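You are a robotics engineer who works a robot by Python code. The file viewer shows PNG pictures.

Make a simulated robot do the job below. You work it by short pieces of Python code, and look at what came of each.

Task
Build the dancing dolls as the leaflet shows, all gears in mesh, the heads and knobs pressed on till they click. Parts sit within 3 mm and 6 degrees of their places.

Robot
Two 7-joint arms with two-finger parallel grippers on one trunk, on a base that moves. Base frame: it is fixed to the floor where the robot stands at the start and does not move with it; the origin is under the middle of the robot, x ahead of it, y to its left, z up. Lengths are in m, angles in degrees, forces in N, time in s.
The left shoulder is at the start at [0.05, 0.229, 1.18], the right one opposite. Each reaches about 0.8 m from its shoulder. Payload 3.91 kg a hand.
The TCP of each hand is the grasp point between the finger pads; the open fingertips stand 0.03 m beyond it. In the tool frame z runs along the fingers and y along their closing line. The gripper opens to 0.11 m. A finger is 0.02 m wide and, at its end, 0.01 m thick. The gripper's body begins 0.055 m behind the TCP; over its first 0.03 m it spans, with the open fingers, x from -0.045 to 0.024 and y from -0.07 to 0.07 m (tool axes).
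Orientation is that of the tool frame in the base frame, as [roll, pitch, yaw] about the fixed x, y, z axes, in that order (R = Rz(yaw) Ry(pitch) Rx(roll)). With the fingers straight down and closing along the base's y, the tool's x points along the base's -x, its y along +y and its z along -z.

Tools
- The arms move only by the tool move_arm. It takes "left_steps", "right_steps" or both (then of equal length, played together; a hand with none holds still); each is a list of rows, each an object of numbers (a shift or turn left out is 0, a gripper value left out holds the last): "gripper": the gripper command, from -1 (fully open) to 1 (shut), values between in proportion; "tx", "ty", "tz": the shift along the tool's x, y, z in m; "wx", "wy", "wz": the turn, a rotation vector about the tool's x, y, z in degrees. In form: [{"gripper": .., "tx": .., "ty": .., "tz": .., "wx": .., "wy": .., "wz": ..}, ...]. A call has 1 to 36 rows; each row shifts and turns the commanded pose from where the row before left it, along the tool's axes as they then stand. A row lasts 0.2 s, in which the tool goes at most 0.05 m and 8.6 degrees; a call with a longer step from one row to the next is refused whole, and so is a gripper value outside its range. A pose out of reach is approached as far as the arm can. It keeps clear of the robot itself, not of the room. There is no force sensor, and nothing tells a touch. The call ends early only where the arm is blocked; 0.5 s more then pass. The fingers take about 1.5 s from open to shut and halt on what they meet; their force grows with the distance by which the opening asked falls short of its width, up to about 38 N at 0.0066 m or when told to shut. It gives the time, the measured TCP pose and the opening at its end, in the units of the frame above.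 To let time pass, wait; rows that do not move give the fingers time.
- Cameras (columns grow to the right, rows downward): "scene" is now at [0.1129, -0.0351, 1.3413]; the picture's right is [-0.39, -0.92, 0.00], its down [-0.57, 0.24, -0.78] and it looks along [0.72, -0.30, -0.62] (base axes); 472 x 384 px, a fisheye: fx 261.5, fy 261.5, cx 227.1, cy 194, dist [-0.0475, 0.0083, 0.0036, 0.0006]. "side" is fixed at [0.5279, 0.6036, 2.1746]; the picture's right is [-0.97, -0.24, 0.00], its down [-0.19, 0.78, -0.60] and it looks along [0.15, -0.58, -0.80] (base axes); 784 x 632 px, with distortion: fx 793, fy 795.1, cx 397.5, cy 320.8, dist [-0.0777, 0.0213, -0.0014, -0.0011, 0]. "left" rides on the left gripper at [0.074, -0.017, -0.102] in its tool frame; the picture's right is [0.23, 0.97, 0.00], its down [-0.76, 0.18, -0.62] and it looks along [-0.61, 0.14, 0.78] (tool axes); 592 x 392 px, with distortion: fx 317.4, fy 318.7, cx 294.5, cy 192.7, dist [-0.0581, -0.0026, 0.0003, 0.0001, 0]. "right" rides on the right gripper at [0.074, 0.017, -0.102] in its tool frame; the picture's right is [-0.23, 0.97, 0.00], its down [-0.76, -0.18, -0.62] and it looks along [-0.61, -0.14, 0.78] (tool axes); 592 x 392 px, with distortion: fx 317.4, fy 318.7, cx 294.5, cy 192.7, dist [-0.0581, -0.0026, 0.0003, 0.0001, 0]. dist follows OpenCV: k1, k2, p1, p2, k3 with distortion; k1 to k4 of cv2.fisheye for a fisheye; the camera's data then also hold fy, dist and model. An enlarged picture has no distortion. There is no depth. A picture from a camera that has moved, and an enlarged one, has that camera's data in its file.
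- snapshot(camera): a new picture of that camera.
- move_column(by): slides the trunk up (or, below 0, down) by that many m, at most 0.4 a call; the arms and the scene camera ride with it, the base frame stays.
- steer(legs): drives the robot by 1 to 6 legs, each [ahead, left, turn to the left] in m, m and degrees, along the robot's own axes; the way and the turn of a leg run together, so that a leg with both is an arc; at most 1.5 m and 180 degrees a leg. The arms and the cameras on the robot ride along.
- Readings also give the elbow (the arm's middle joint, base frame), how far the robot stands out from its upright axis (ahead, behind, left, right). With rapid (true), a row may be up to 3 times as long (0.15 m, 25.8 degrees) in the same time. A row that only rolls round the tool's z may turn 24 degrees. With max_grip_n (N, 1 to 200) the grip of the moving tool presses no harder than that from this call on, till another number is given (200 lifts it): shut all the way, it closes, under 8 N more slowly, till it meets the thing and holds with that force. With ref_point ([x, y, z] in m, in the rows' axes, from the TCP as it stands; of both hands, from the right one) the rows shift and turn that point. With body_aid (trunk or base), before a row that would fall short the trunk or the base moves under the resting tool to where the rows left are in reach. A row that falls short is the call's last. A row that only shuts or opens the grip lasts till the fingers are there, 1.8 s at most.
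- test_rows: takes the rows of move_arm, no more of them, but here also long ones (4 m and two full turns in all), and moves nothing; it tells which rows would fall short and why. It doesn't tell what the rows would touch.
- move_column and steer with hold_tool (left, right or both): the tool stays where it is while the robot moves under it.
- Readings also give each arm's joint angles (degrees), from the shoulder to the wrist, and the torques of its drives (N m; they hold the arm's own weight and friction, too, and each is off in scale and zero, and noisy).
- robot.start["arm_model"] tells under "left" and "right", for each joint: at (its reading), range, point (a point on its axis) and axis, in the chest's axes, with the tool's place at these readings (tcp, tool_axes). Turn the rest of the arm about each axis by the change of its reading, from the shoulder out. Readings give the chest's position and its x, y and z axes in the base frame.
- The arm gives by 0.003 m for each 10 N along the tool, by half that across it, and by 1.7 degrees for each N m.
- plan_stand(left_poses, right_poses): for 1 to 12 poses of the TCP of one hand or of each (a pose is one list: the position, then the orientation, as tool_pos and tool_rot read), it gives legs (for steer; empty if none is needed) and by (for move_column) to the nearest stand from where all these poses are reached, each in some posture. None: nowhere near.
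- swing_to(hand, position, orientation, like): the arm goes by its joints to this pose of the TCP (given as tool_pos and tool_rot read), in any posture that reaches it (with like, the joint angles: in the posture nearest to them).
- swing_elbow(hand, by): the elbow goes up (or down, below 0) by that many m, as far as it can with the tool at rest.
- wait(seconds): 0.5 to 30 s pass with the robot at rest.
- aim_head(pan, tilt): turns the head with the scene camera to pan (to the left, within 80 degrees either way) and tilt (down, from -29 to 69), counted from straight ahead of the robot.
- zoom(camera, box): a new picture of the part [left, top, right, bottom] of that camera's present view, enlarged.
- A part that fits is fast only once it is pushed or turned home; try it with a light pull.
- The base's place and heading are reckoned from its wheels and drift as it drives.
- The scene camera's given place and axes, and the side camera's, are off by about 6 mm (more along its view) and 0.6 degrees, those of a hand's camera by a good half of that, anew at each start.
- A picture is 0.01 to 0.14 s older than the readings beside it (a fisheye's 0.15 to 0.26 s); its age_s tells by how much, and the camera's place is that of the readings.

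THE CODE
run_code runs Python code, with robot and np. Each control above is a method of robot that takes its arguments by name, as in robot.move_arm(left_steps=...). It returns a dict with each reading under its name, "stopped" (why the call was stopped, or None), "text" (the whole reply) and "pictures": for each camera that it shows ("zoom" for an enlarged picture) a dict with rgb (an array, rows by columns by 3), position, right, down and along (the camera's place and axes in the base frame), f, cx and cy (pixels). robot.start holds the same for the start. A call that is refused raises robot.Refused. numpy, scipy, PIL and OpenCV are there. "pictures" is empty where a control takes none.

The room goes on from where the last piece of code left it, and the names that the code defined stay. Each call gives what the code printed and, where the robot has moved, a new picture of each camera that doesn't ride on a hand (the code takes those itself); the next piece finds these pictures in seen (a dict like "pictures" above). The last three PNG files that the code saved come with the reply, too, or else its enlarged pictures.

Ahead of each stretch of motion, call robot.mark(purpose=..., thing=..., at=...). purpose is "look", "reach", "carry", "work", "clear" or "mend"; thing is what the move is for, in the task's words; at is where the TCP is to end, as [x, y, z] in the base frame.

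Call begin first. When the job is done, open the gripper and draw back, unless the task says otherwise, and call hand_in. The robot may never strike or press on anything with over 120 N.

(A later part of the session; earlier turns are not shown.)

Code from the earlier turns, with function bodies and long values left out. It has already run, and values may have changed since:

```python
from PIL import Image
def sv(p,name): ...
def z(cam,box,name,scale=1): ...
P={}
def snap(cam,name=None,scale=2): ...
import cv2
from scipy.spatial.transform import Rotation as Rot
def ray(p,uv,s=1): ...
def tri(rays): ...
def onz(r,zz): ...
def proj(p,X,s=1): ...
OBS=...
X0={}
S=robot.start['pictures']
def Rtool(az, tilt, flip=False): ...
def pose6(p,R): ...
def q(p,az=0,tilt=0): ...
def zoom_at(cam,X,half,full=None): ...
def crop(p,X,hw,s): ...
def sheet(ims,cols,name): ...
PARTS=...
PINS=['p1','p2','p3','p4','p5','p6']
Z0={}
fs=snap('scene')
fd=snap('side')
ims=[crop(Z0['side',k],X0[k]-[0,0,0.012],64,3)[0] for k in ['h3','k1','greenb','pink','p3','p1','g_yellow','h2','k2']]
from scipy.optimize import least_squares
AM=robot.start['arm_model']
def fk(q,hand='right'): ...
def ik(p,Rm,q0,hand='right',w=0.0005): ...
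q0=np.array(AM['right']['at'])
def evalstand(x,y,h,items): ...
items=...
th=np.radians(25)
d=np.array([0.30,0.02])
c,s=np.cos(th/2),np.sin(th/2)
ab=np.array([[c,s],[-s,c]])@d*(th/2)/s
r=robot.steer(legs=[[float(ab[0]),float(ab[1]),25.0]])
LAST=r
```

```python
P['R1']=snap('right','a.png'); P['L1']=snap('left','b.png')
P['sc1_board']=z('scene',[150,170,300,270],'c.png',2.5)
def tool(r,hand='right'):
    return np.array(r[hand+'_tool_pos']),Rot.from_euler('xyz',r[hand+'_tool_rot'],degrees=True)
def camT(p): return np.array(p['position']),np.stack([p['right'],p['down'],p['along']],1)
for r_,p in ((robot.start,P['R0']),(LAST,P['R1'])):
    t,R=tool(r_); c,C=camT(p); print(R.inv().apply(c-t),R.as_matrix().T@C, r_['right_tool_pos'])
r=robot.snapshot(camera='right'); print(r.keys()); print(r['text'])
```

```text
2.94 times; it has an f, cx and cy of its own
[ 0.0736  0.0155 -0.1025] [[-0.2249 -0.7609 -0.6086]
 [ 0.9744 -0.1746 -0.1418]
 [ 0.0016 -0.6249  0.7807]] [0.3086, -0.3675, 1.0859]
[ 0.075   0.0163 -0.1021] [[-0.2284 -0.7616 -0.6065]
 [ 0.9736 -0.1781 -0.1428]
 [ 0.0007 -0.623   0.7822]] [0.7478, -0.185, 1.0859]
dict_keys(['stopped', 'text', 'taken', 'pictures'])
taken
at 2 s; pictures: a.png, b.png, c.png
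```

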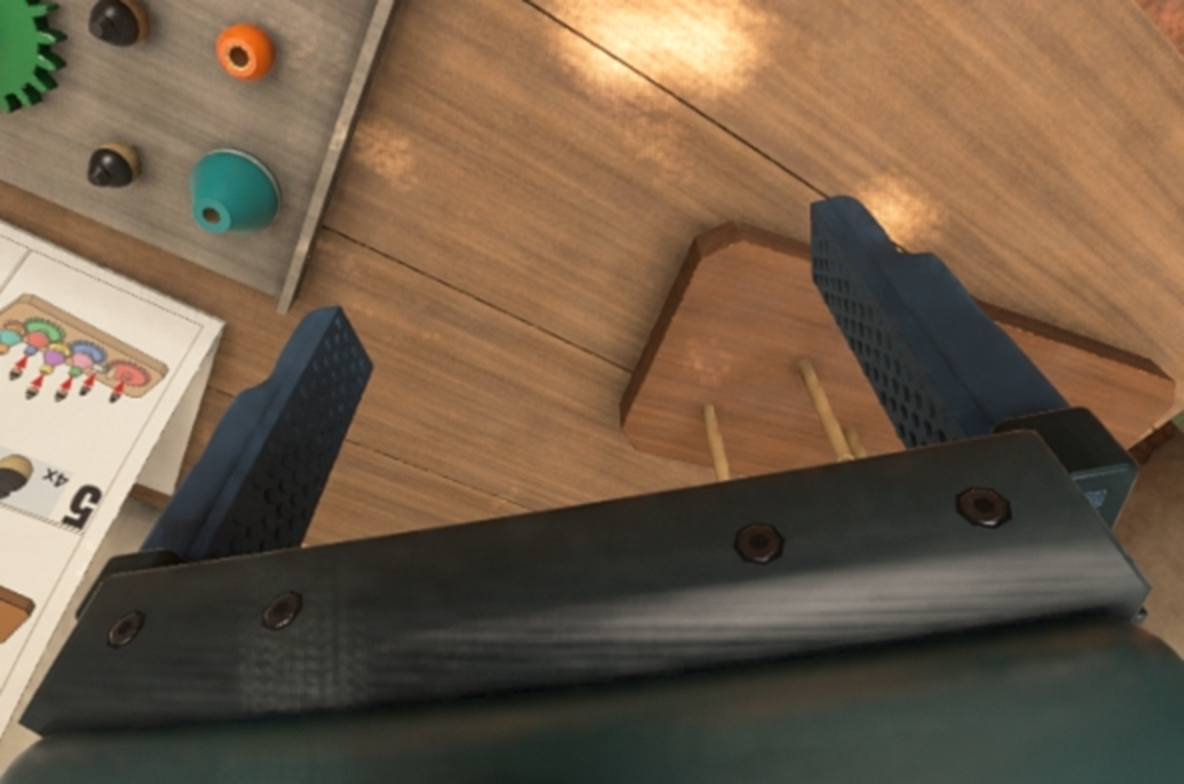

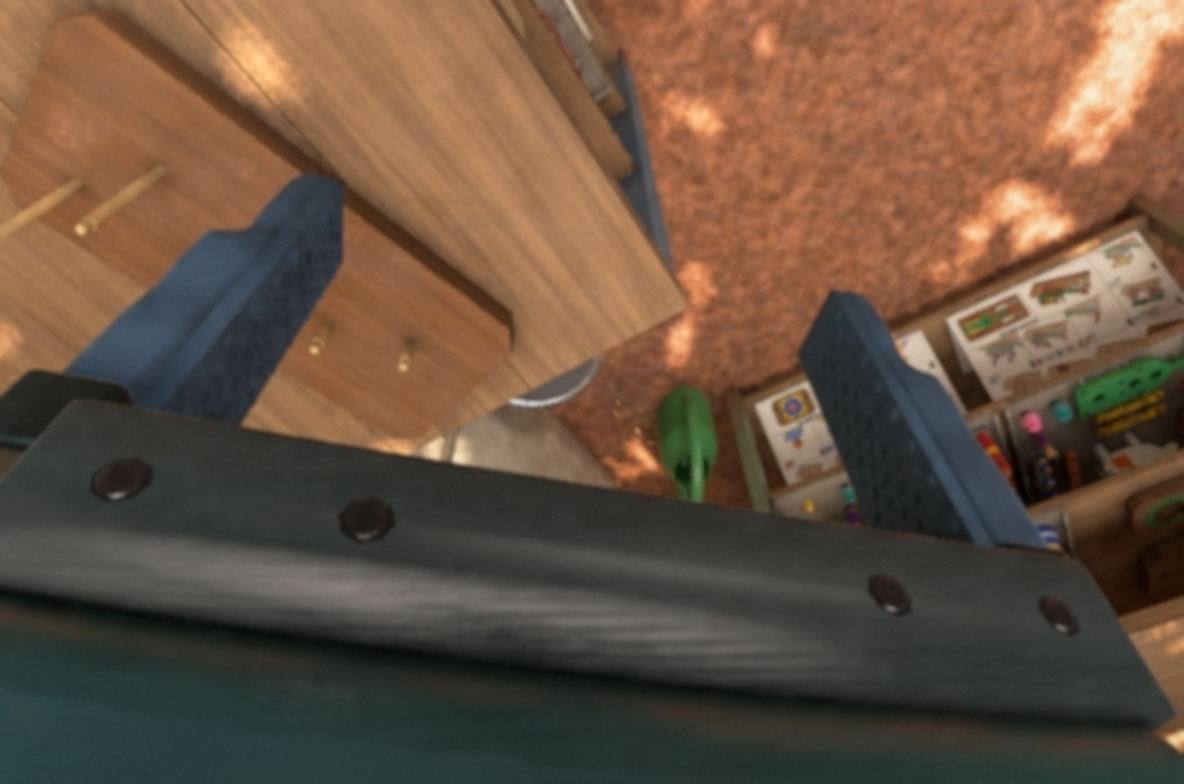

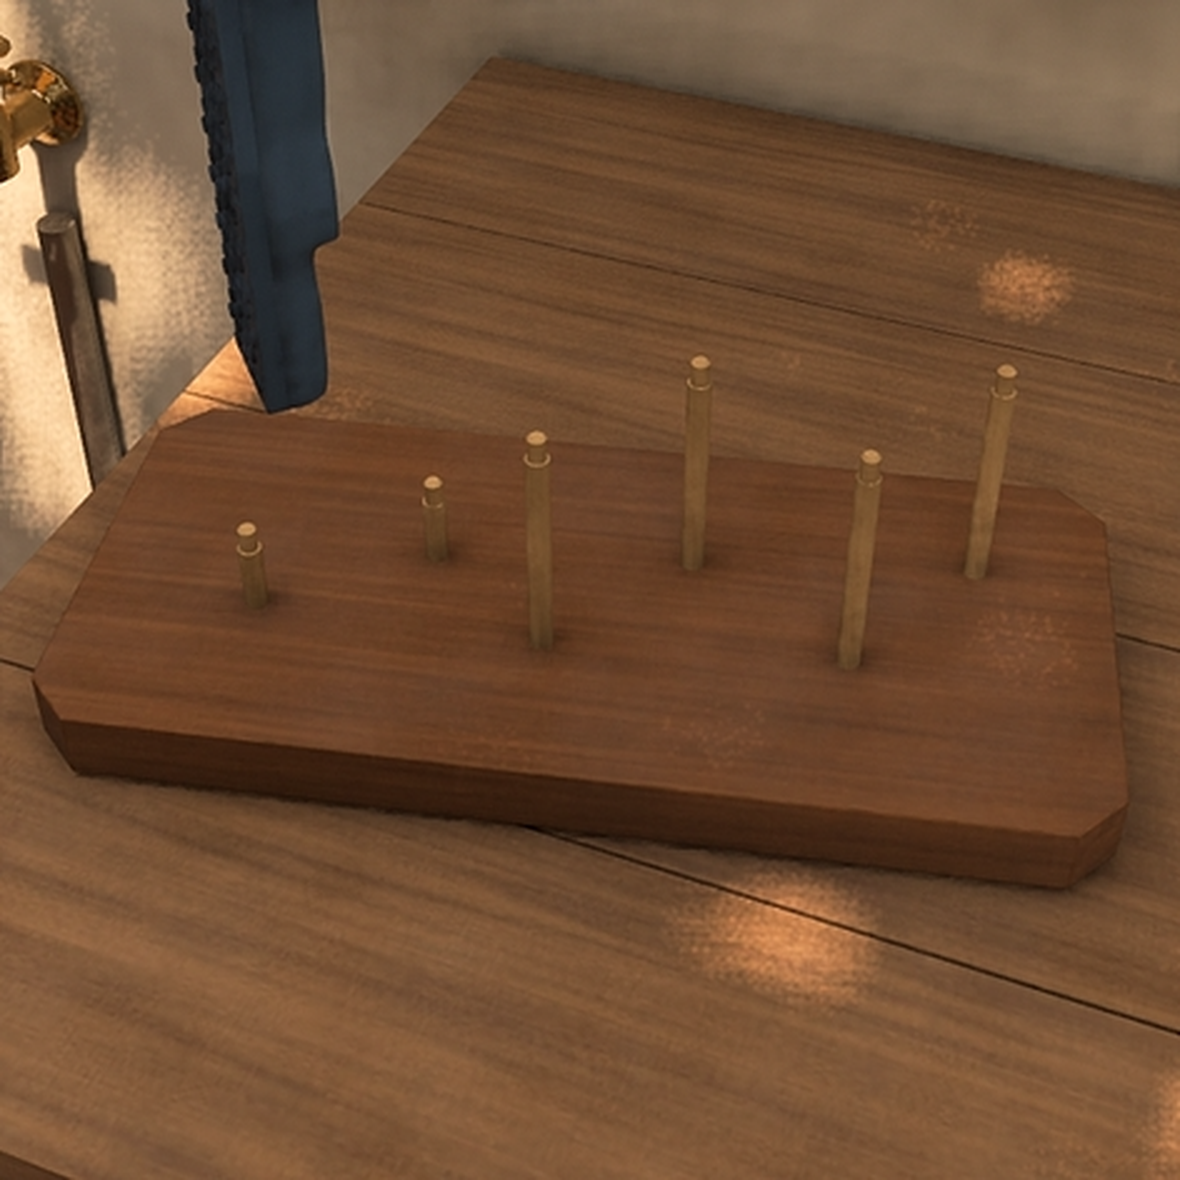

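```python
fs1=snap('scene')
for a,b,c_ in ((S['scene'],P['R0'],P['L0']),(fs1,P['R1'],P['L1'])):
    c0,C0=camT(a)
    for p in (b,c_):
        c,C=camT(p); print(C0.T@(c-c0), Rot.from_matrix(C0.T@C).as_rotvec(degrees=True))
from scipy.ndimage import map_coordinates, gaussian_filter
def circ_pts(X,r,th,Rm=None):
    L=np.stack([np.cos(th)*r,np.sin(th)*r,0*th],1)
    if Rm is not None: L=L@Rm.T
    return X+L
def fit_circle(p,X,r,arc=None,search=(8,4,2.5),Rm=None,free_r=True,n=72):
    """fit horizontal circle of radius r near X; returns pixel of its centre, radius, rms, edge pts"""
    img=gaussian_filter(p['rgb'].astype(float),(0.7,0.7,0))
    c,C=camT(p); X=np.array(X,float); rr=r
    Rm_=np.eye(3) if Rm is None else Rm
    dl=Rm_.T@(c-X); a0=np.arctan2(dl[1],dl[0])
    th=a0+np.radians(np.linspace(-180,180,n,endpoint=False) if arc is None else np.linspace(arc[0],arc[1],n))
    for sr in search:
        uv=proj(p,circ_pts(X,rr,th,Rm)); tg=proj(p,circ_pts(X,rr,th+0.01,Rm))-uv
        nr=np.stack([tg[:,1],-tg[:,0]],1); nr/=np.linalg.norm(nr,axis=1)[:,None]
        ts=np.arange(-sr-0.25,sr+0.26,0.25)
        pts=uv[:,None]+ts[None,:,None]*nr[:,None]
        prof=np.stack([map_coordinates(img[...,k],[pts[...,1],pts[...,0]],order=3,mode='nearest') for k in range(3)],-1)
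        g=np.linalg.norm(prof[:,2:]-prof[:,:-2],axis=-1)
        i=np.clip(g.argmax(1),1,g.shape[1]-2); j=np.arange(len(th))
        a,b,cc=g[j,i-1],g[j,i],g[j,i+1]; off=np.clip(0.5*(a-cc)/np.minimum(a-2*b+cc,-1e-6),-1,1)
        e=uv+(ts[1:-1][i]+off*0.25)[:,None]*nr; w=np.sqrt(np.minimum(b/np.median(b),1.2))
        def f(x):
            u2=proj(p,circ_pts(X+C[:,0]*x[0]*1e-3+C[:,1]*x[1]*1e-3,rr+(x[2]*1e-3 if free_r else 0),th,Rm))
            return np.r_[((u2-e)*nr).sum(1)*w,x[2]*0.01]
        s=least_squares(f,np.zeros(3),loss='soft_l1' if sr>4 else 'cauchy',f_scale=0.5)
        X=X+C[:,0]*s.x[0]*1e-3+C[:,1]*s.x[1]*1e-3
        if free_r: rr+=s.x[2]*1e-3
    return dict(uv=proj(p,X)[0],X=X,r=rr,rms=float(np.median(np.abs(s.fun[:-1]))),curve=proj(p,circ_pts(X,rr,th,Rm)),e=e)
from PIL import ImageDraw
def show_fit(p,F,hw=32,s=4,label=''):
    u,v=F['uv']; u0=int(round(u))-hw; v0=int(round(v))-hw
    im=Image.fromarray(p['rgb'].astype(np.uint8)).crop((u0,v0,u0+2*hw,v0+2*hw)).resize((int(2*hw*s),int(2*hw*s)),Image.BICUBIC)
    d=ImageDraw.Draw(im)
    for a,b in list(F['curve'][::2])+[F['uv']]:
        x=(a-u0+0.5)*s-0.5;y=(b-v0+0.5)*s-0.5; d.ellipse([x-0.8,y-0.8,x+0.8,y+0.8],fill=(0,255,255))
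    d.text((2,2),label,fill=(255,255,255))
    return im
def at_depth(p,uv,s,Xref):
    o,d=ray(p,uv,s); return o+d*np.linalg.norm(Xref-o)
# observations: view name, point name, ray in the camera frame
OB=[]; VIEW={}
def addobs(view,name,p,uv,sig=0.3):
    x=(uv[0]-p['cx'])/p['f']; y=(uv[1]-p['cy'])/p['f']
    OB[:]=[o for o in OB if not(o[0]==view and o[1]==name)]
    OB.append((view,name,np.array([x,y]),sig/p['f'])); VIEW.setdefault(view,camT(p))
HOLES=PARTS[:14]
OBS['yellowb']=[('si_tray',(759,178),1.5)]
ims=[]
for k in HOLES+PINS:
    for a,uv,s in OBS[k]:
        cam='scene' if a.startswith('sc') else 'side'; p=Z0[cam,k]
        X=at_depth(P[a],uv,s,X0[k])
        if k in PINS: F=fit_circle(p,X-[0,0,0.0005],0.003,search=(2.5,2,1.5))
        else: F=fit_circle(p,X,0.0043,search=(3,2,1.5))
        addobs(cam+'0',k,p,F['uv']); ims.append(show_fit(p,F,24,3.4,f"{k} {F['r']*1e3:.2f} {F['rms']:.2f}"))
sheet(ims,8,'a.png')
```

```text
[ 0.245  -0.0264  0.2794] [-10.3366  19.6716 171.7332]
[-0.0653 -0.0548  0.1512] [-34.5449  17.347  149.8953]
[ 0.2456 -0.0253  0.2788] [-10.2287  19.6732 171.7747]
[-0.0666 -0.0537  0.1494] [-34.5528  17.1784 149.9652]
at 2 s; pictures: a.png
```

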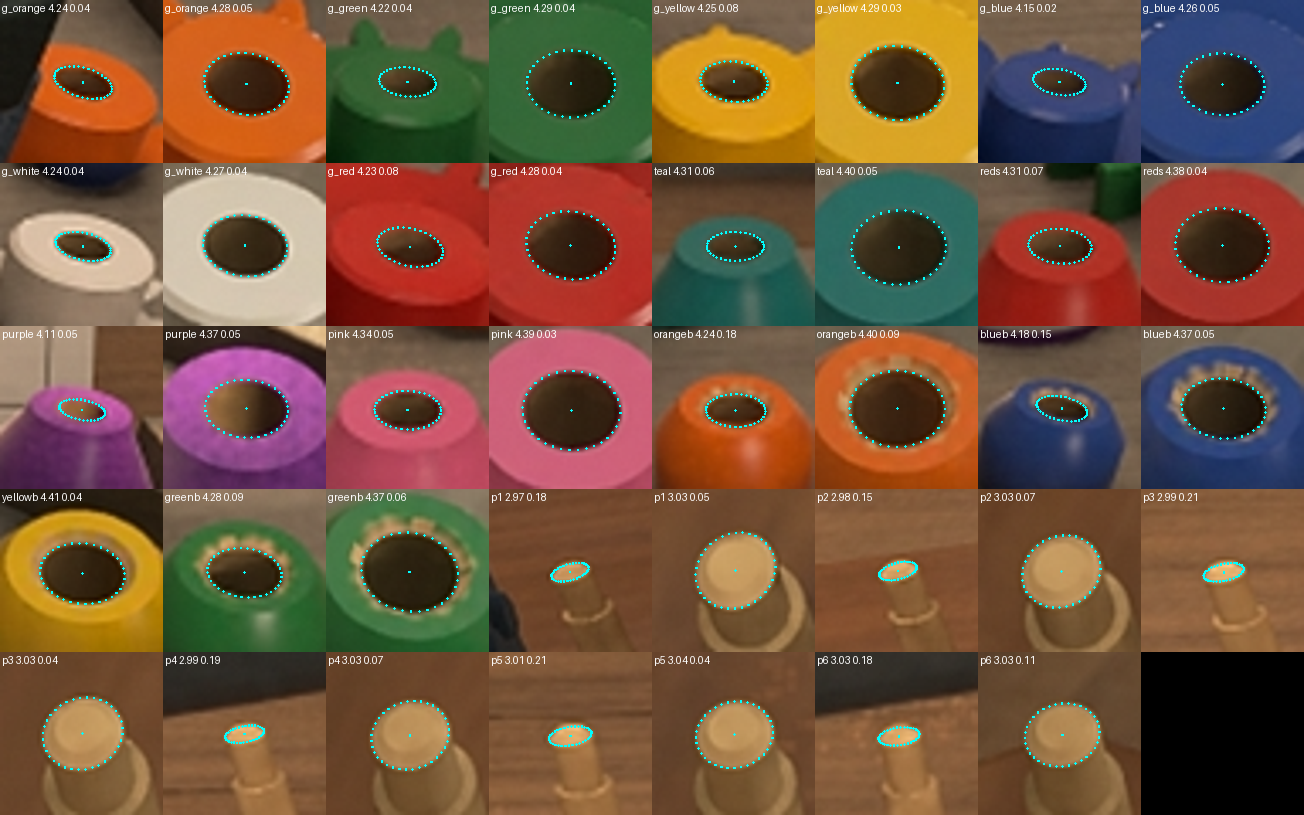

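```python
p=z('right',[110,130,220,230],'a.png',2); P['fingL']=p
p=z('right',[385,80,495,180],'b.png',2); P['fingR']=p
p=z('scene',[325,170,400,240],'c.png',2.5); P['sc1_fing']=p
```

```text
3.85 times; it has an f, cx and cy of its own
3.79 times; it has an f, cx and cy of its own
4.34 times; it has an f, cx and cy of its own
at 2 s; pictures: a.png, b.png, c.png
```

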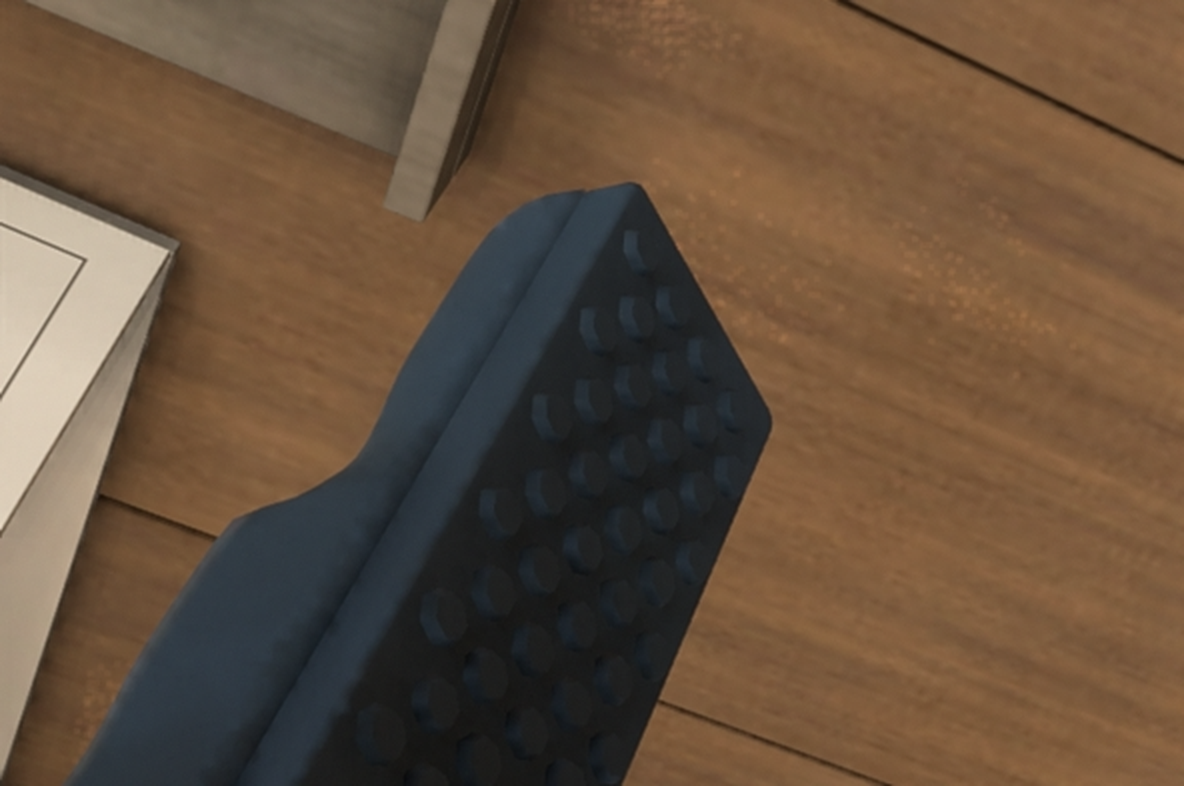

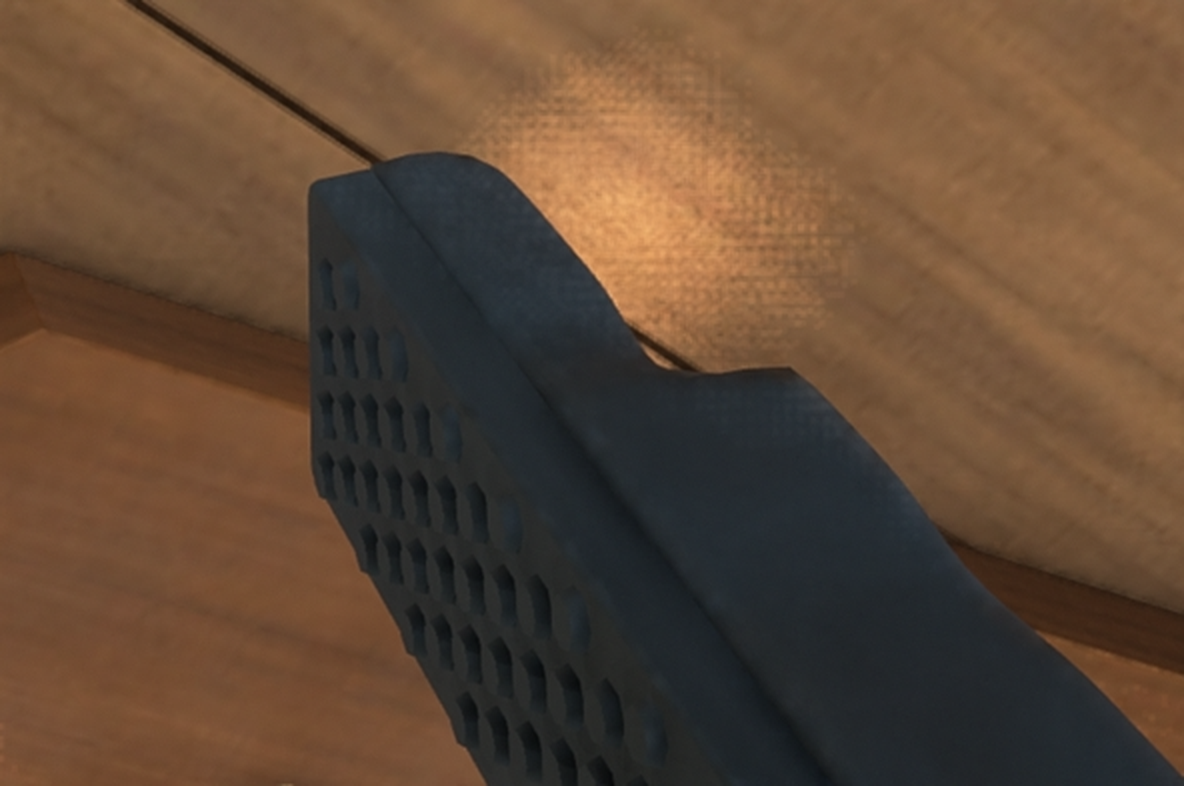

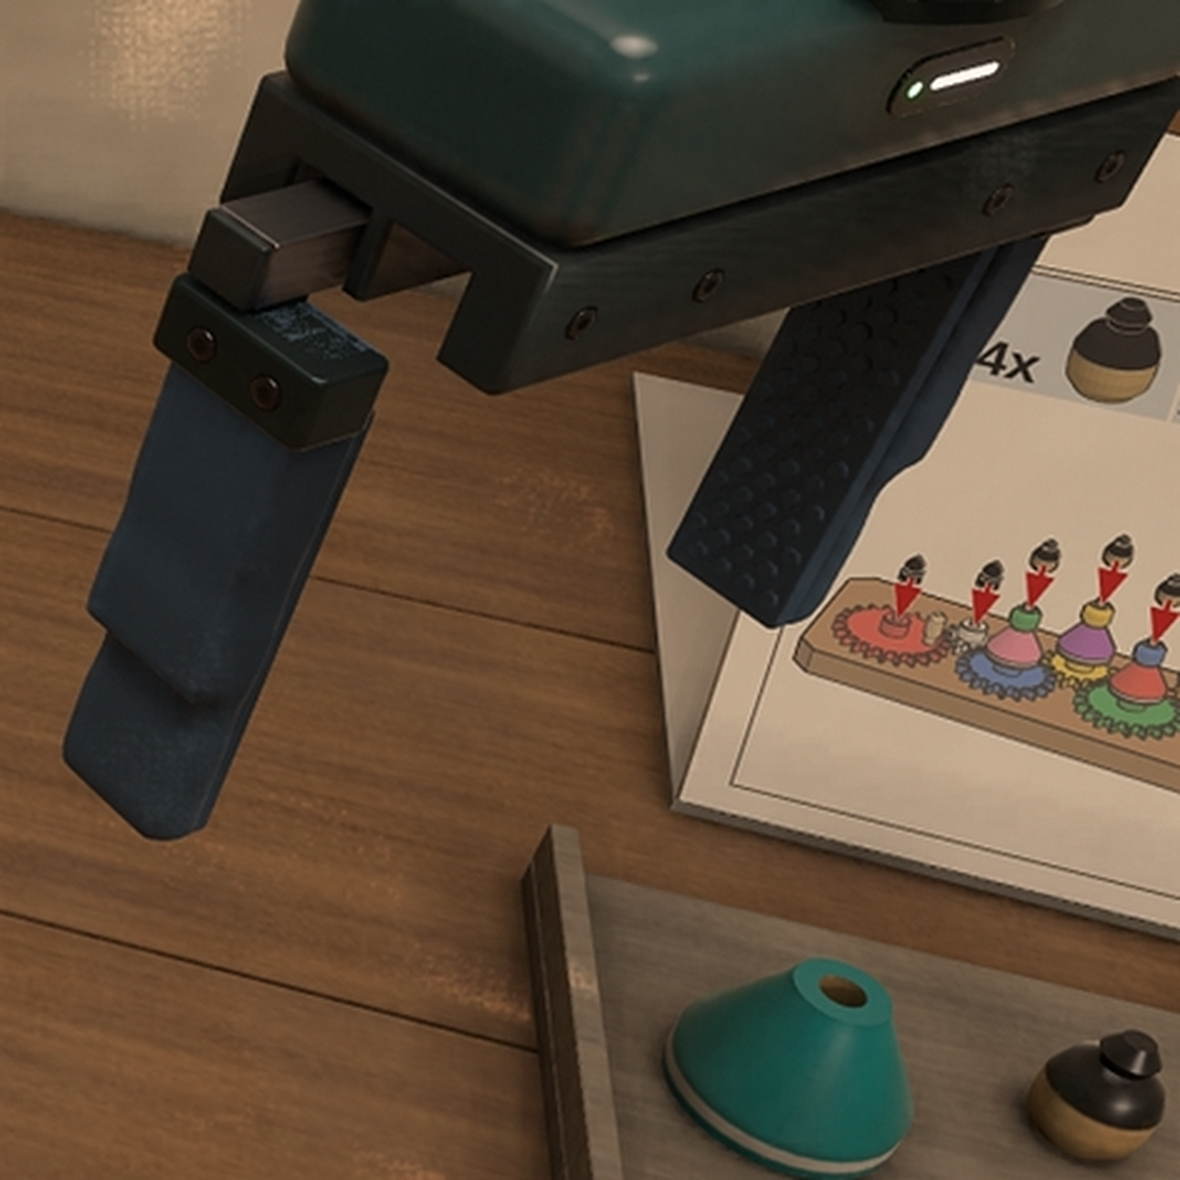

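```python
def zoom_uv(cam,uv,half,shape):
    H,W=shape[:2]; hy=half*H/W if cam!='scene' else half
    box=[int(round(b)) for b in (uv[0]-half,uv[1]-hy,uv[0]+half,uv[1]+hy)]
    box=[max(box[0],0),max(box[1],0),min(box[2],W),min(box[3],H)]
    return robot.zoom(camera=cam,box=box)['pictures']['zoom']
def fitk(p,k,X,wide=False):
    mm=p['f']/((X-p['position'])@p['along'])*1e-3
    s1=(1.2 if wide else 0.7)*mm
    if k.startswith('p') and k[1].isdigit():
        el=np.degrees(np.arcsin((p['position']-X)[2]/np.linalg.norm(p['position']-X)))
        return fit_circle(p,X,0.003,arc=None if el>47 else (-110,110),search=(max(2,s1*0.8),max(1.5,0.3*mm),max(1.2,0.2*mm)),free_r=False)
    return fit_circle(p,X,0.0043 if k.startswith('g_') else 0.0044,search=(max(2.5,s1),max(2,0.4*mm),max(1.5,0.25*mm)))
ims=[]
man={'scene1':('scene',fs1,[('sc1_board',2.5,dict(p1=(247,530),p2=(433,484),p3=(536,440),p4=(701,363),p5=(871,458),p6=(1006,373))),('sc1_fing',2.5,dict(teal=(843,991)))]),
     'right1':('right',P['R1'],[('R1',2,dict(teal=(211,215),orangeb=(238,56)))]),
     'left1':('left',P['L1'],[('L1',2,dict(p1=(403,365),p2=(314,348),p3=(82,227)))])}
for vw,(cam,full,L) in man.items():
    for pn,s,dd in L:
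        for k,uv in dd.items():
            X=at_depth(P[pn],uv,s,X0[k]); p=zoom_uv(cam,proj(full,X)[0],32 if cam=='scene' else 49,full['rgb'].shape)
            F=fitk(p,k,X,True); addobs(vw,k,p,F['uv']); ims.append(show_fit(p,F,40,2.6,f"{vw} {k} {F['r']*1e3:.2f} {F['rms']:.2f}"))
for k,uv in dict(g_red=(494,503),greenb=(737,448)).items():
    o,d=ray(P['R0'],uv,2); c,C=camT(P['R0']); dl=C.T@d
    OB.append(('right0',k,dl[:2]/dl[2],0.6/317)); VIEW['right0']=(c,C)
sheet(ims,6,'a.png')
p=z('scene',[355,230,425,300],'b.png',2.5); P['sc1_tray']=p
```

```text
3.38 times; it has an f, cx and cy of its own
at 2 s; pictures: a.png, b.png
```

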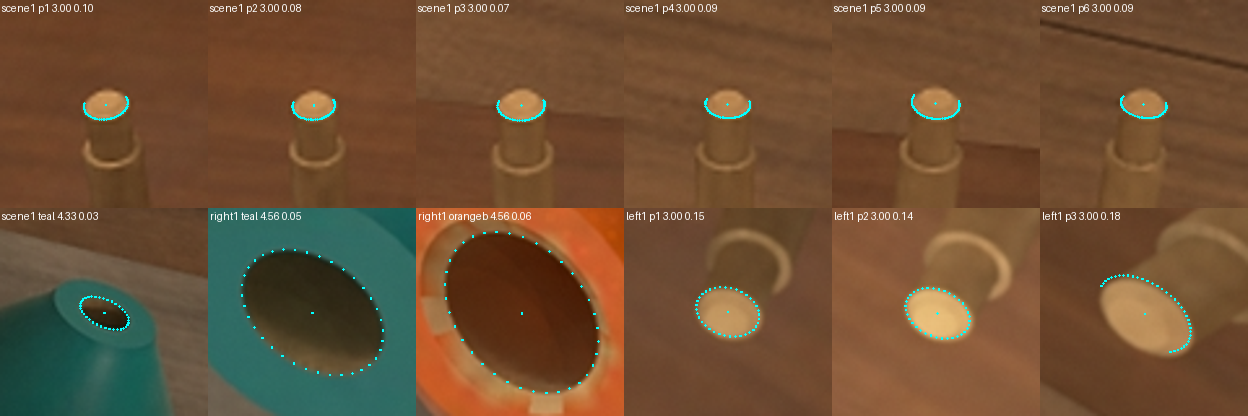

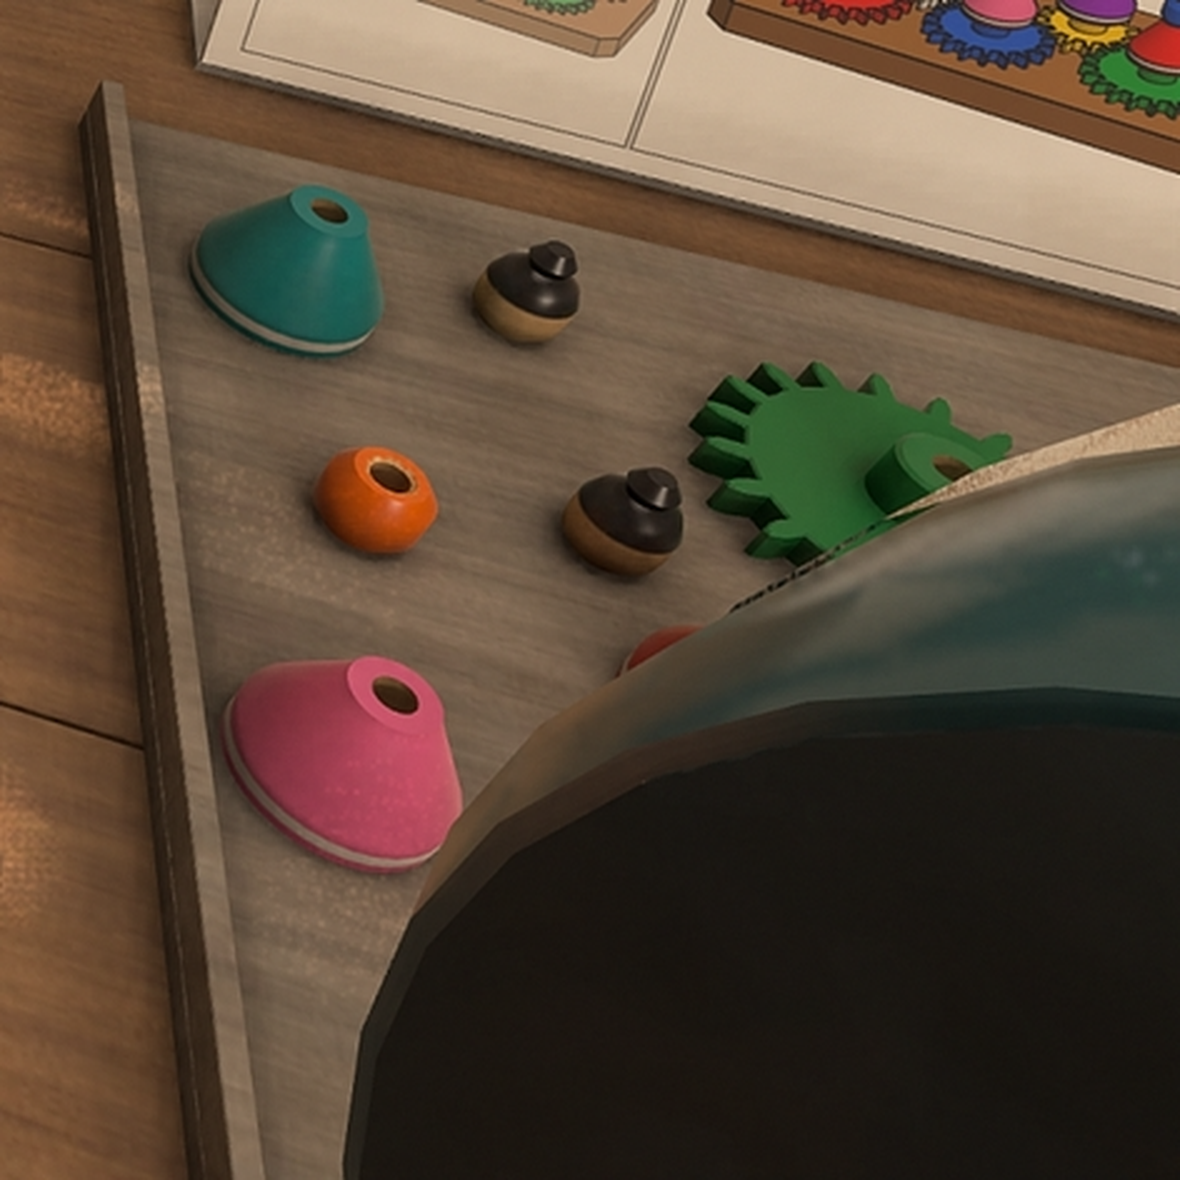

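```python
for k,uv in dict(orangeb=(390,477),pink=(395,694)).items():
    X=at_depth(P['sc1_tray'],uv,2.5,X0[k]); p=zoom_uv('scene',proj(fs1,X)[0],26,fs1['rgb'].shape)
    F=fitk(p,k,X); addobs('scene1',k,p,F['uv']); print(k,F['r'],F['rms'])
def T4(t,R):
    T=np.eye(4);T[:3,:3]=R if isinstance(R,np.ndarray) else R.as_matrix();T[:3,3]=t;return T
def orth(C):
    U,_,V=np.linalg.svd(C);return U@V
def Exp(x): return T4(x[:3]*1e-3,Rot.from_rotvec(np.radians(x[3:6])))
def Log(T): return np.r_[T[:3,3]*1e3,Rot.from_matrix(T[:3,:3]).as_rotvec(degrees=True)]
inv=np.linalg.inv
def camT4(p): c,C=camT(p); return T4(c,orth(C))
TOOLR={'right0':T4(*tool(robot.start)),'right1':T4(*tool(LAST))}
def lookM(pos,along):
    a=np.array(along)/np.linalg.norm(along); r_=np.cross([0,0,1.],a); r_/=np.linalg.norm(r_); r_=-r_
    return T4(pos,np.stack([r_,np.cross(a,r_),a],1))
MN0=lookM([0.074,0.017,-0.102],[-0.6075,-0.1415,0.7815]); print(MN0)
FING=[]
for pn,uv,sx,sy in (('fingL',(637,180),1,-1),('fingL',(774,420),-1,-1),('fingR',(309,183),1,1),('fingR',(311,478),-1,1)):
    p=P[pn]; u=(uv[0]+.5)/2-.5; v=(uv[1]+.5)/2-.5
    FING.append((sx,sy,np.array([(u-p['cx'])/p['f'],(v-p['cy'])/p['f']])))
def grp(k):
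    if k.startswith('g_'): return 'gear'
    if k in('teal','reds','purple','pink'): return 'skirt'
    if k in('orangeb','blueb','yellowb','greenb'): return 'body'
    if k in('p1','p2'): return 'short'
    if k in PINS: return 'long'
    if k in('h1','h2','h3','h4'): return 'head'
    if k in('k1','k2'): return 'knob'
    return k
EST={}
def BA(verbose=True):
    views=list(VIEW); pts=sorted({o[1] for o in OB}); gs=sorted({grp(k) for k in pts})
    blocks=[('drift',3),('m_scene',6),('m_left',6),('m_right',6),('m_nom',6),('fing',3)]+[('v_'+v,6) for v in views]+[('xy_'+k,2) for k in pts]+[('z_'+g,1) for g in gs]
    ix={};n=0
    for b,m in blocks: ix[b]=slice(n,n+m);n+=m
    x0=np.zeros(n)
    for k in pts: x0[ix['xy_'+k]]=X0[k][:2]*1e3; x0[ix['z_'+grp(k)]]=X0[k][2]*1e3
    for b in ix:
        if b in EST: x0[ix[b]]=EST[b]
    V4={v:T4(VIEW[v][0],orth(VIEW[v][1])) for v in views}
    byv={v:[o for o in OB if o[0]==v] for v in views}
    def poses(x):
        D=x[ix['drift']]; TD=Exp(np.array([D[0],D[1],0,0,0,D[2]])); out={};tl={}
        M=MN0@Exp(x[ix['m_right']])
        for v in views:
            E=Exp(x[ix['v_'+v]])
            if v.startswith('right'): tl[v]=TOOLR[v]@E; T=tl[v]@M
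            elif v.startswith('side'): T=V4[v]@E
            else: T=V4[v]@E@Exp(x[ix['m_scene' if v.startswith('scene') else 'm_left']])
            out[v]=TD@T if v in('scene0','side0','right0') else T
        return out,tl,M
    def f(x,detail=False):
        out,tl,M=poses(x); R_=[];det=[]
        sg=lambda a,b:np.array([a]*3+[b]*3)
        R_+=[x[ix['drift']]/np.array([10,10,0.7]),x[ix['m_scene']]/sg(5,0.5),x[ix['m_left']]/sg(3,0.35),(x[ix['m_right']]-x[ix['m_nom']])/sg(3,0.35),x[ix['m_nom']]/sg(0.4,0.15),x[ix['fing']]/np.array([0.7,0.7,0.5])]
        Mn=MN0@Exp(x[ix['m_nom']])
        for v in views:
            e=x[ix['v_'+v]]
            if v.startswith('side'): R_.append(e/sg(6,0.6))
            else: R_.append(e/sg(0.6,0.1))
            if v.startswith('right'): R_.append(Log(inv(V4[v])@tl[v]@Mn)/sg(0.6,0.1))
            if not byv[v]: continue
            Ti=inv(out[v]); Xs=np.array([np.r_[x[ix['xy_'+o[1]]],x[ix['z_'+grp(o[1])]]] for o in byv[v]])*1e-3
            c=Xs@Ti[:3,:3].T+Ti[:3,3]; e=c[:,:2]/c[:,2:]-np.array([o[2] for o in byv[v]])
            sig=np.sqrt(np.array([o[3] for o in byv[v]])**2+(0.00008/c[:,2])**2)
            R_.append((e/sig[:,None]).ravel()); det+=[(v,o[1],ee*cc*1e3) for o,ee,cc in zip(byv[v],e,c[:,2])]
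        Mi=inv(M); fg=x[ix['fing']]*1e-3
        for sx,sy,ob in FING:
            c=Mi@np.array([sx*(0.01+fg[0]),sy*(0.055+fg[1]),0.03+fg[2],1]); e=(c[:2]/c[2]-ob)*c[2]*1e3
            R_.append(e/0.3); det.append(('fing',f'{sx}{sy}',e))
        return det if detail else np.concatenate(R_)
    s=least_squares(f,x0,method='lm'); x=s.x
    for b in ix: EST[b]=x[ix[b]].copy()
    cov=np.sqrt(np.diag(inv(s.jac.T@s.jac)))
    global POSE,TOOLE,MR,XW
    POSE,TOOLE,MR=poses(x)
    XW={k:np.r_[x[ix['xy_'+k]],x[ix['z_'+grp(k)]]]*1e-3 for k in pts}
    if verbose:
        print('cost',2*s.cost,'dof',len(s.fun)-n)
        for b in ix:
            if verbose>1 or not b.startswith(('xy_','v_')): print(b,np.round(x[ix[b]],2),'+-',np.round(cov[ix[b]],2))
        print('worst',[(a,b,np.round(c,2)) for a,b,c in sorted(f(x,True),key=lambda t:-np.linalg.norm(t[2]))[:8]])
BA(2)
```

```text
orangeb 0.004362310001707096 0.08276794232645489
pink 0.004378814776642116 0.05076834918393939
[[-0.2268 -0.7612 -0.6076  0.074 ]
 [ 0.9739 -0.1773 -0.1415  0.017 ]
 [-0.     -0.6238  0.7816 -0.102 ]
 [ 0.      0.      0.      1.    ]]
cost 21033.53334345998 dof 85
drift [100.09 -11.74   1.46] +- [1.65 1.63 0.12]
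m_scene [ 68.54 -10.01 -15.28   1.18  -2.36  -2.14] +- [1.41 1.24 1.76 0.1  0.15 0.12]
m_left [  1.03  -5.99 165.29  11.53 -25.49  -6.11] +- [1.6  1.42 1.86 0.19 0.22 0.19]
m_right [  5.08  15.8  -47.59   2.21   0.2   -0.93] +- [1.03 0.94 1.4  0.25 0.26 0.12]
m_nom [-0.52 -0.1   0.32  0.07 -0.09  0.15] +- [0.33 0.33 0.33 0.08 0.08 0.08]
fing [ 2.35 17.12 -3.19] +- [0.18 0.51 0.49]
v_scene0 [ 0.29 -0.18  2.34  0.    0.39  0.56] +- [0.56 0.53 0.54 0.08 0.08 0.08]
v_side0 [192.63 -37.88 199.82  -0.62  -2.2   -1.19] +- [3.04 2.03 4.59 0.08 0.12 0.15]
v_scene1 [ 0.74  0.03 -2.56  0.05 -0.48 -0.64] +- [0.56 0.53 0.54 0.08 0.08 0.08]
v_right1 [ 1.58 -0.41 -2.62  0.22  0.15 -0.24] +- [0.44 0.44 0.44 0.08 0.08 0.08]
v_left1 [-0.2  -0.35  6.6   0.94 -2.08 -0.5 ] +- [0.59 0.59 0.59 0.1  0.1  0.1 ]
v_right0 [-0.43  1.13 -1.27 -0.   -0.12 -0.29] +- [0.45 0.44 0.44 0.08 0.08 0.08]
xy_blueb [ 659.87 -585.41] +- [1.35 1.95]
xy_g_blue [ 699.17 -521.76] +- [1.25 1.66]
xy_g_green [ 724.63 -420.26] +- [1.11 1.25]
xy_g_orange [ 532.66 -560.44] +- [1.34 1.98]
xy_g_red [ 565.83 -446.39] +- [1.1 1.5]
xy_g_white [ 619.06 -548.97] +- [1.26 1.84]
xy_g_yellow [ 610.63 -342.52] +- [0.93 1.09]
xy_greenb [ 550.02 -310.43] +- [0.97 1.1 ]
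xy_orangeb [ 714.83 -314.86] +- [0.96 0.88]
xy_p1 [793.93  95.62] +- [1.42 1.34]
xy_p2 [818.29  54.2 ] +- [1.42 1.2 ]
xy_p3 [783.62  17.79] +- [1.26 1.06]
xy_p4 [819.68 -19.08] +- [1.3  0.96]
xy_p5 [786.15 -62.09] +- [1.16 0.82]
xy_p6 [824.38 -96.62] +- [1.23 0.77]
xy_pink [ 658.72 -285.94] +- [0.89 0.87]
xy_purple [ 711.63 -617.1 ] +- [1.47 2.05]
xy_reds [ 673.88 -361.27] +- [0.97 1.08]
xy_teal [ 772.37 -323.77] +- [1.1  0.91]
xy_yellowb [ 612.78 -599.15] +- [1.37 2.04]
z_body [998.53] +- [1.83]
z_gear [1002.81] +- [1.82]
z_long [1069.6] +- [1.65]
z_short [1023.38] +- [1.78]
z_skirt [1010.87] +- [1.8]
worst [('right0', 'greenb', array([ 4.33, -1.33])), ('left1', 'p2', array([-3.99, -1.54])), ('left1', 'p1', array([3.04, 0.47])), ('side0', 'p2', array([-2.12,  2.01])), ('right0', 'g_red', array([-1.62,  2.17])), ('scene1', 'p2', array([-2.39,  0.09])), ('scene0', 'p2', array([-1.88,  1.35])), ('scene0', 'p1', array([2.19, 0.7 ]))]
at 2 s; pictures: 132_zoom.png, 133_zoom.png
```

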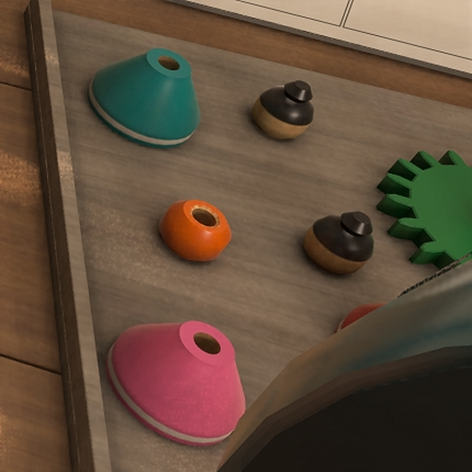

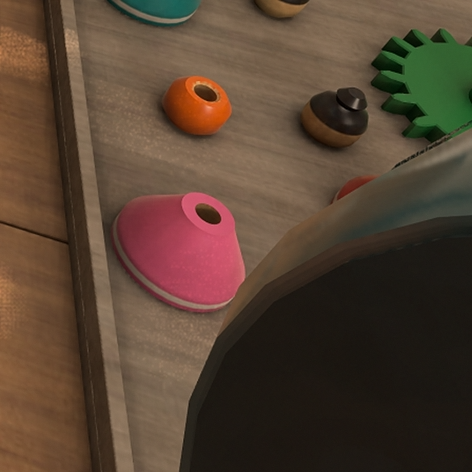

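```python
print(proj(P['L1'],np.array([X0[k] for k in PINS]),2))
OB[:]=[(o[0],'p5')+o[2:] if (o[0]=='left1' and o[1]=='p3') else o for o in OB]
EST.clear(); BA(2)
```

```text
[[404.5023 364.7231]
 [317.3347 347.9905]
 [254.8534 324.8653]
 [157.7569 326.7101]
 [ 89.9735 228.7617]
 [ -1.4978 242.7389]]
cost 28.587024247610888 dof 85
drift [ 7.4  -0.75 -0.09] +- [1.95 1.91 0.12]
m_scene [-2.21  2.66 -8.36  0.57 -0.12 -0.38] +- [1.68 1.57 1.78 0.09 0.14 0.12]
m_left [-0.22  2.13  4.36 -0.21  0.09 -0.1 ] +- [2.13 1.92 1.67 0.19 0.25 0.18]
m_right [ 3.66 -1.5   0.86 -0.26  0.15  0.21] +- [0.76 0.73 1.44 0.24 0.25 0.13]
m_nom [-0.29  0.03 -0.07 -0.02 -0.04 -0.03] +- [0.33 0.33 0.33 0.08 0.08 0.08]
fing [-0.34  0.38 -0.08] +- [0.18 0.53 0.49]
v_scene0 [ 0.08  0.15  0.12 -0.01  0.04  0.02] +- [0.57 0.54 0.55 0.08 0.08 0.08]
v_side0 [ 4.36 -1.13  1.5  -0.2   0.06  0.04] +- [3.7  2.46 5.1  0.07 0.11 0.15]
v_scene1 [-0.11 -0.11 -0.24  0.03 -0.04 -0.03] +- [0.57 0.54 0.55 0.08 0.08 0.08]
v_right1 [ 0.57 -0.31  0.09 -0.02  0.03  0.06] +- [0.45 0.44 0.45 0.08 0.08 0.08]
v_left1 [-0.01  0.09  0.17 -0.02  0.01 -0.01] +- [0.59 0.59 0.59 0.1  0.1  0.1 ]
v_right0 [-0.33 -0.55 -0.36  0.01 -0.03 -0.07] +- [0.45 0.45 0.45 0.08 0.08 0.08]
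xy_blueb [ 667.32 -673.55] +- [1.64 2.34]
xy_g_blue [ 721.73 -596.18] +- [1.53 2.04]
xy_g_green [ 761.73 -470.05] +- [1.38 1.6 ]
xy_g_orange [ 510.7  -633.99] +- [1.63 2.31]
xy_g_red [ 561.87 -492.09] +- [1.34 1.77]
xy_g_white [ 619.66 -625.17] +- [1.54 2.19]
xy_g_yellow [ 626.46 -364.12] +- [1.16 1.34]
xy_greenb [ 553.36 -318.95] +- [1.18 1.32]
xy_orangeb [ 757.46 -336.63] +- [1.23 1.2 ]
xy_p1 [887.65 173.76] +- [1.92 1.69]
xy_p2 [913.58 115.21] +- [1.9  1.54]
xy_p3 [873.26  76.28] +- [1.72 1.4 ]
xy_p4 [913.52  26.41] +- [1.75 1.32]
xy_p5 [868.72 -24.86] +- [1.57 1.17]
xy_p6 [913.12 -71.04] +- [1.65 1.15]
xy_pink [ 690.94 -296.53] +- [1.14 1.14]
xy_purple [ 729.59 -717.39] +- [1.77 2.49]
xy_reds [ 703.77 -392.27] +- [1.21 1.37]
xy_teal [ 829.63 -351.85] +- [1.4  1.28]
xy_yellowb [ 607.47 -687.98] +- [1.67 2.42]
z_body [884.73] +- [2.17]
z_gear [889.7] +- [2.16]
z_long [972.81] +- [1.93]
z_short [918.85] +- [2.09]
z_skirt [899.66] +- [2.13]
worst [('right0', 'greenb', array([0.49, 0.14])), ('right0', 'g_red', array([-0.31,  0.2 ])), ('scene0', 'p3', array([0.12, 0.16])), ('scene0', 'p4', array([-0.13, -0.1 ])), ('scene0', 'g_white', array([ 0.11, -0.01])), ('scene0', 'p6', array([-0.06, -0.07])), ('fing', '1-1', array([ 0.06, -0.06])), ('scene0', 'orangeb', array([-0.07,  0.03]))]
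at 2 s; pictures: none, as the robot has not moved
```

```python
def withT(p,T):
    q=dict(p); q['position']=T[:3,3].copy(); q['right']=T[:3,0].copy(); q['down']=T[:3,1].copy(); q['along']=T[:3,2].copy(); return q
def rect(p,O,ex,ey,w,h,res):
    # orthographic resample of picture p on plane O + a ex + b ey (a right, b up)
    a=(np.arange(int(w/res))-int(w/res)/2+0.5)*res; b=-(np.arange(int(h/res))-int(h/res)/2+0.5)*res
    A,B=np.meshgrid(a,b); X=O+A[...,None]*ex+B[...,None]*ey
    uv=proj(p,X.reshape(-1,3)).reshape(A.shape+(2,)).astype(np.float32)
    return cv2.remap(p['rgb'].astype(np.uint8),uv[...,0],uv[...,1],cv2.INTER_CUBIC)
def elev(p,X,w=0.05,h=0.05,res=1e-4,zc=None,label=''):
    d=X-p['position']; d[2]=0; d/=np.linalg.norm(d); ex=np.array([d[1],-d[0],0])
    O=X.copy(); O[2]=zc
    im=Image.fromarray(rect(p,O,ex,np.array([0,0,1.]),w,h,res)); dr=ImageDraw.Draw(im)
    for zz in np.arange(np.ceil((zc-h/2)*200)/200,zc+h/2,0.005):
        y=(zc+h/2-zz)/res; dr.line([0,y,12,y],fill=(255,255,255)); dr.text((14,y-5),f'{zz*1e3:.0f}',fill=(255,255,255))
    for a in np.arange(-0.025,0.026,0.005):
        x=(a+w/2)/res; dr.line([x,0,x,8],fill=(255,255,255))
    dr.text((w/res/2,12),label); return im
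def fit_rz(p,xy,r,zz,arc,sr=(3,2,1.5)):
    # circle about a known upright axis: find its r and z
    F=fit_circle(p,np.r_[xy[:2],zz],r,arc=arc,search=sr)
    o,d=ray(p,F['uv']); t=((xy[:2]-o[:2])@d[:2])/(d[:2]@d[:2]); X=o+t*d
    return F['r']*np.linalg.norm(X-o)/np.linalg.norm(F['X']-o),X[2],np.cross(d[:2]/np.linalg.norm(d[:2]),X[:2]-xy[:2]),F
ims=[]
for k,r_,zz,arc in [('g_yellow',0.011,0.8757,(-70,70)),('g_white',0.011,0.8757,(-70,70)),('g_orange',0.011,0.8757,(-70,70)),('pink',0.009,0.8997,(-80,80)),('reds',0.022,0.8695,(-70,70)),('reds',0.022,0.8657,(-50,50)),('p3',0.004,0.9648,(-80,80)),('p1',0.004,0.911,(-80,80)),('greenb',0.008,0.8857,(-80,80))]:
    for cam in ('side','scene'):
        p=withT(Z0[cam,k],POSE[cam+'0']); r1,z1,l,F=fit_rz(p,XW[k],r_,zz,arc,sr=(4,2,1.5) if cam=='side' else (2,1.5))
        ims.append(show_fit(p,F,80 if cam=='side' else 50,1.3 if cam=='side' else 2.08,f'{k} r{r1*1e3:.1f} z{z1*1e3:.1f}'))
sheet(ims,6,'a.png')
G=['g_orange','g_green','g_yellow','g_blue','g_white','g_red']
ims=[]
for k in G:
    p=withT(Z0['side',k],POSE['side0']); ims.append(Image.fromarray(rect(p,np.r_[XW[k][:2],0.8757],np.array([0,-1.,0]),np.array([1.,0,0]),0.11,0.11,0.00025)))
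sheet(ims,3,'b.png')
ims=[]
for k in ['reds','greenb','g_yellow']:
    ims.append(elev(withT(Z0['scene',k],POSE['scene0']),XW[k],0.066,0.07,1.5e-4,0.873,k))
for k in ['h3','k1','h2','h1','k2']:
    X,e=tri([ray(withT(P[a],POSE[('scene' if a.startswith('sc') else 'side')+'0']),uv,s) for a,uv,s in OBS[k]]); print(k,X,e); X0[k]=X
for k in ['h3','k1','k2']: ims.append(elev(withT(Z0['scene',k],POSE['scene0']),X0[k],0.044,0.0466,1e-4,0.879,k))
sheet(ims,3,'c.png')
```

```text
h3 [ 0.6646 -0.4694  0.8943] [0.00011286696991923943, 0.00011286696991927441]
k1 [ 0.5334 -0.3764  0.8923] [0.0004530949260149359, 0.0004530949260150423]
h2 [ 0.7532 -0.3935  0.8946] [0.0001103463072375782, 0.00011034630723749341]
h1 [ 0.8231 -0.4105  0.8947] [0.00013462318078617583, 0.00013462318078594375]
k2 [ 0.6454 -0.5781  0.8927] [0.00016692663309862075, 0.00016692663309883965]
at 2 s; pictures: a.png, b.png, c.png
```

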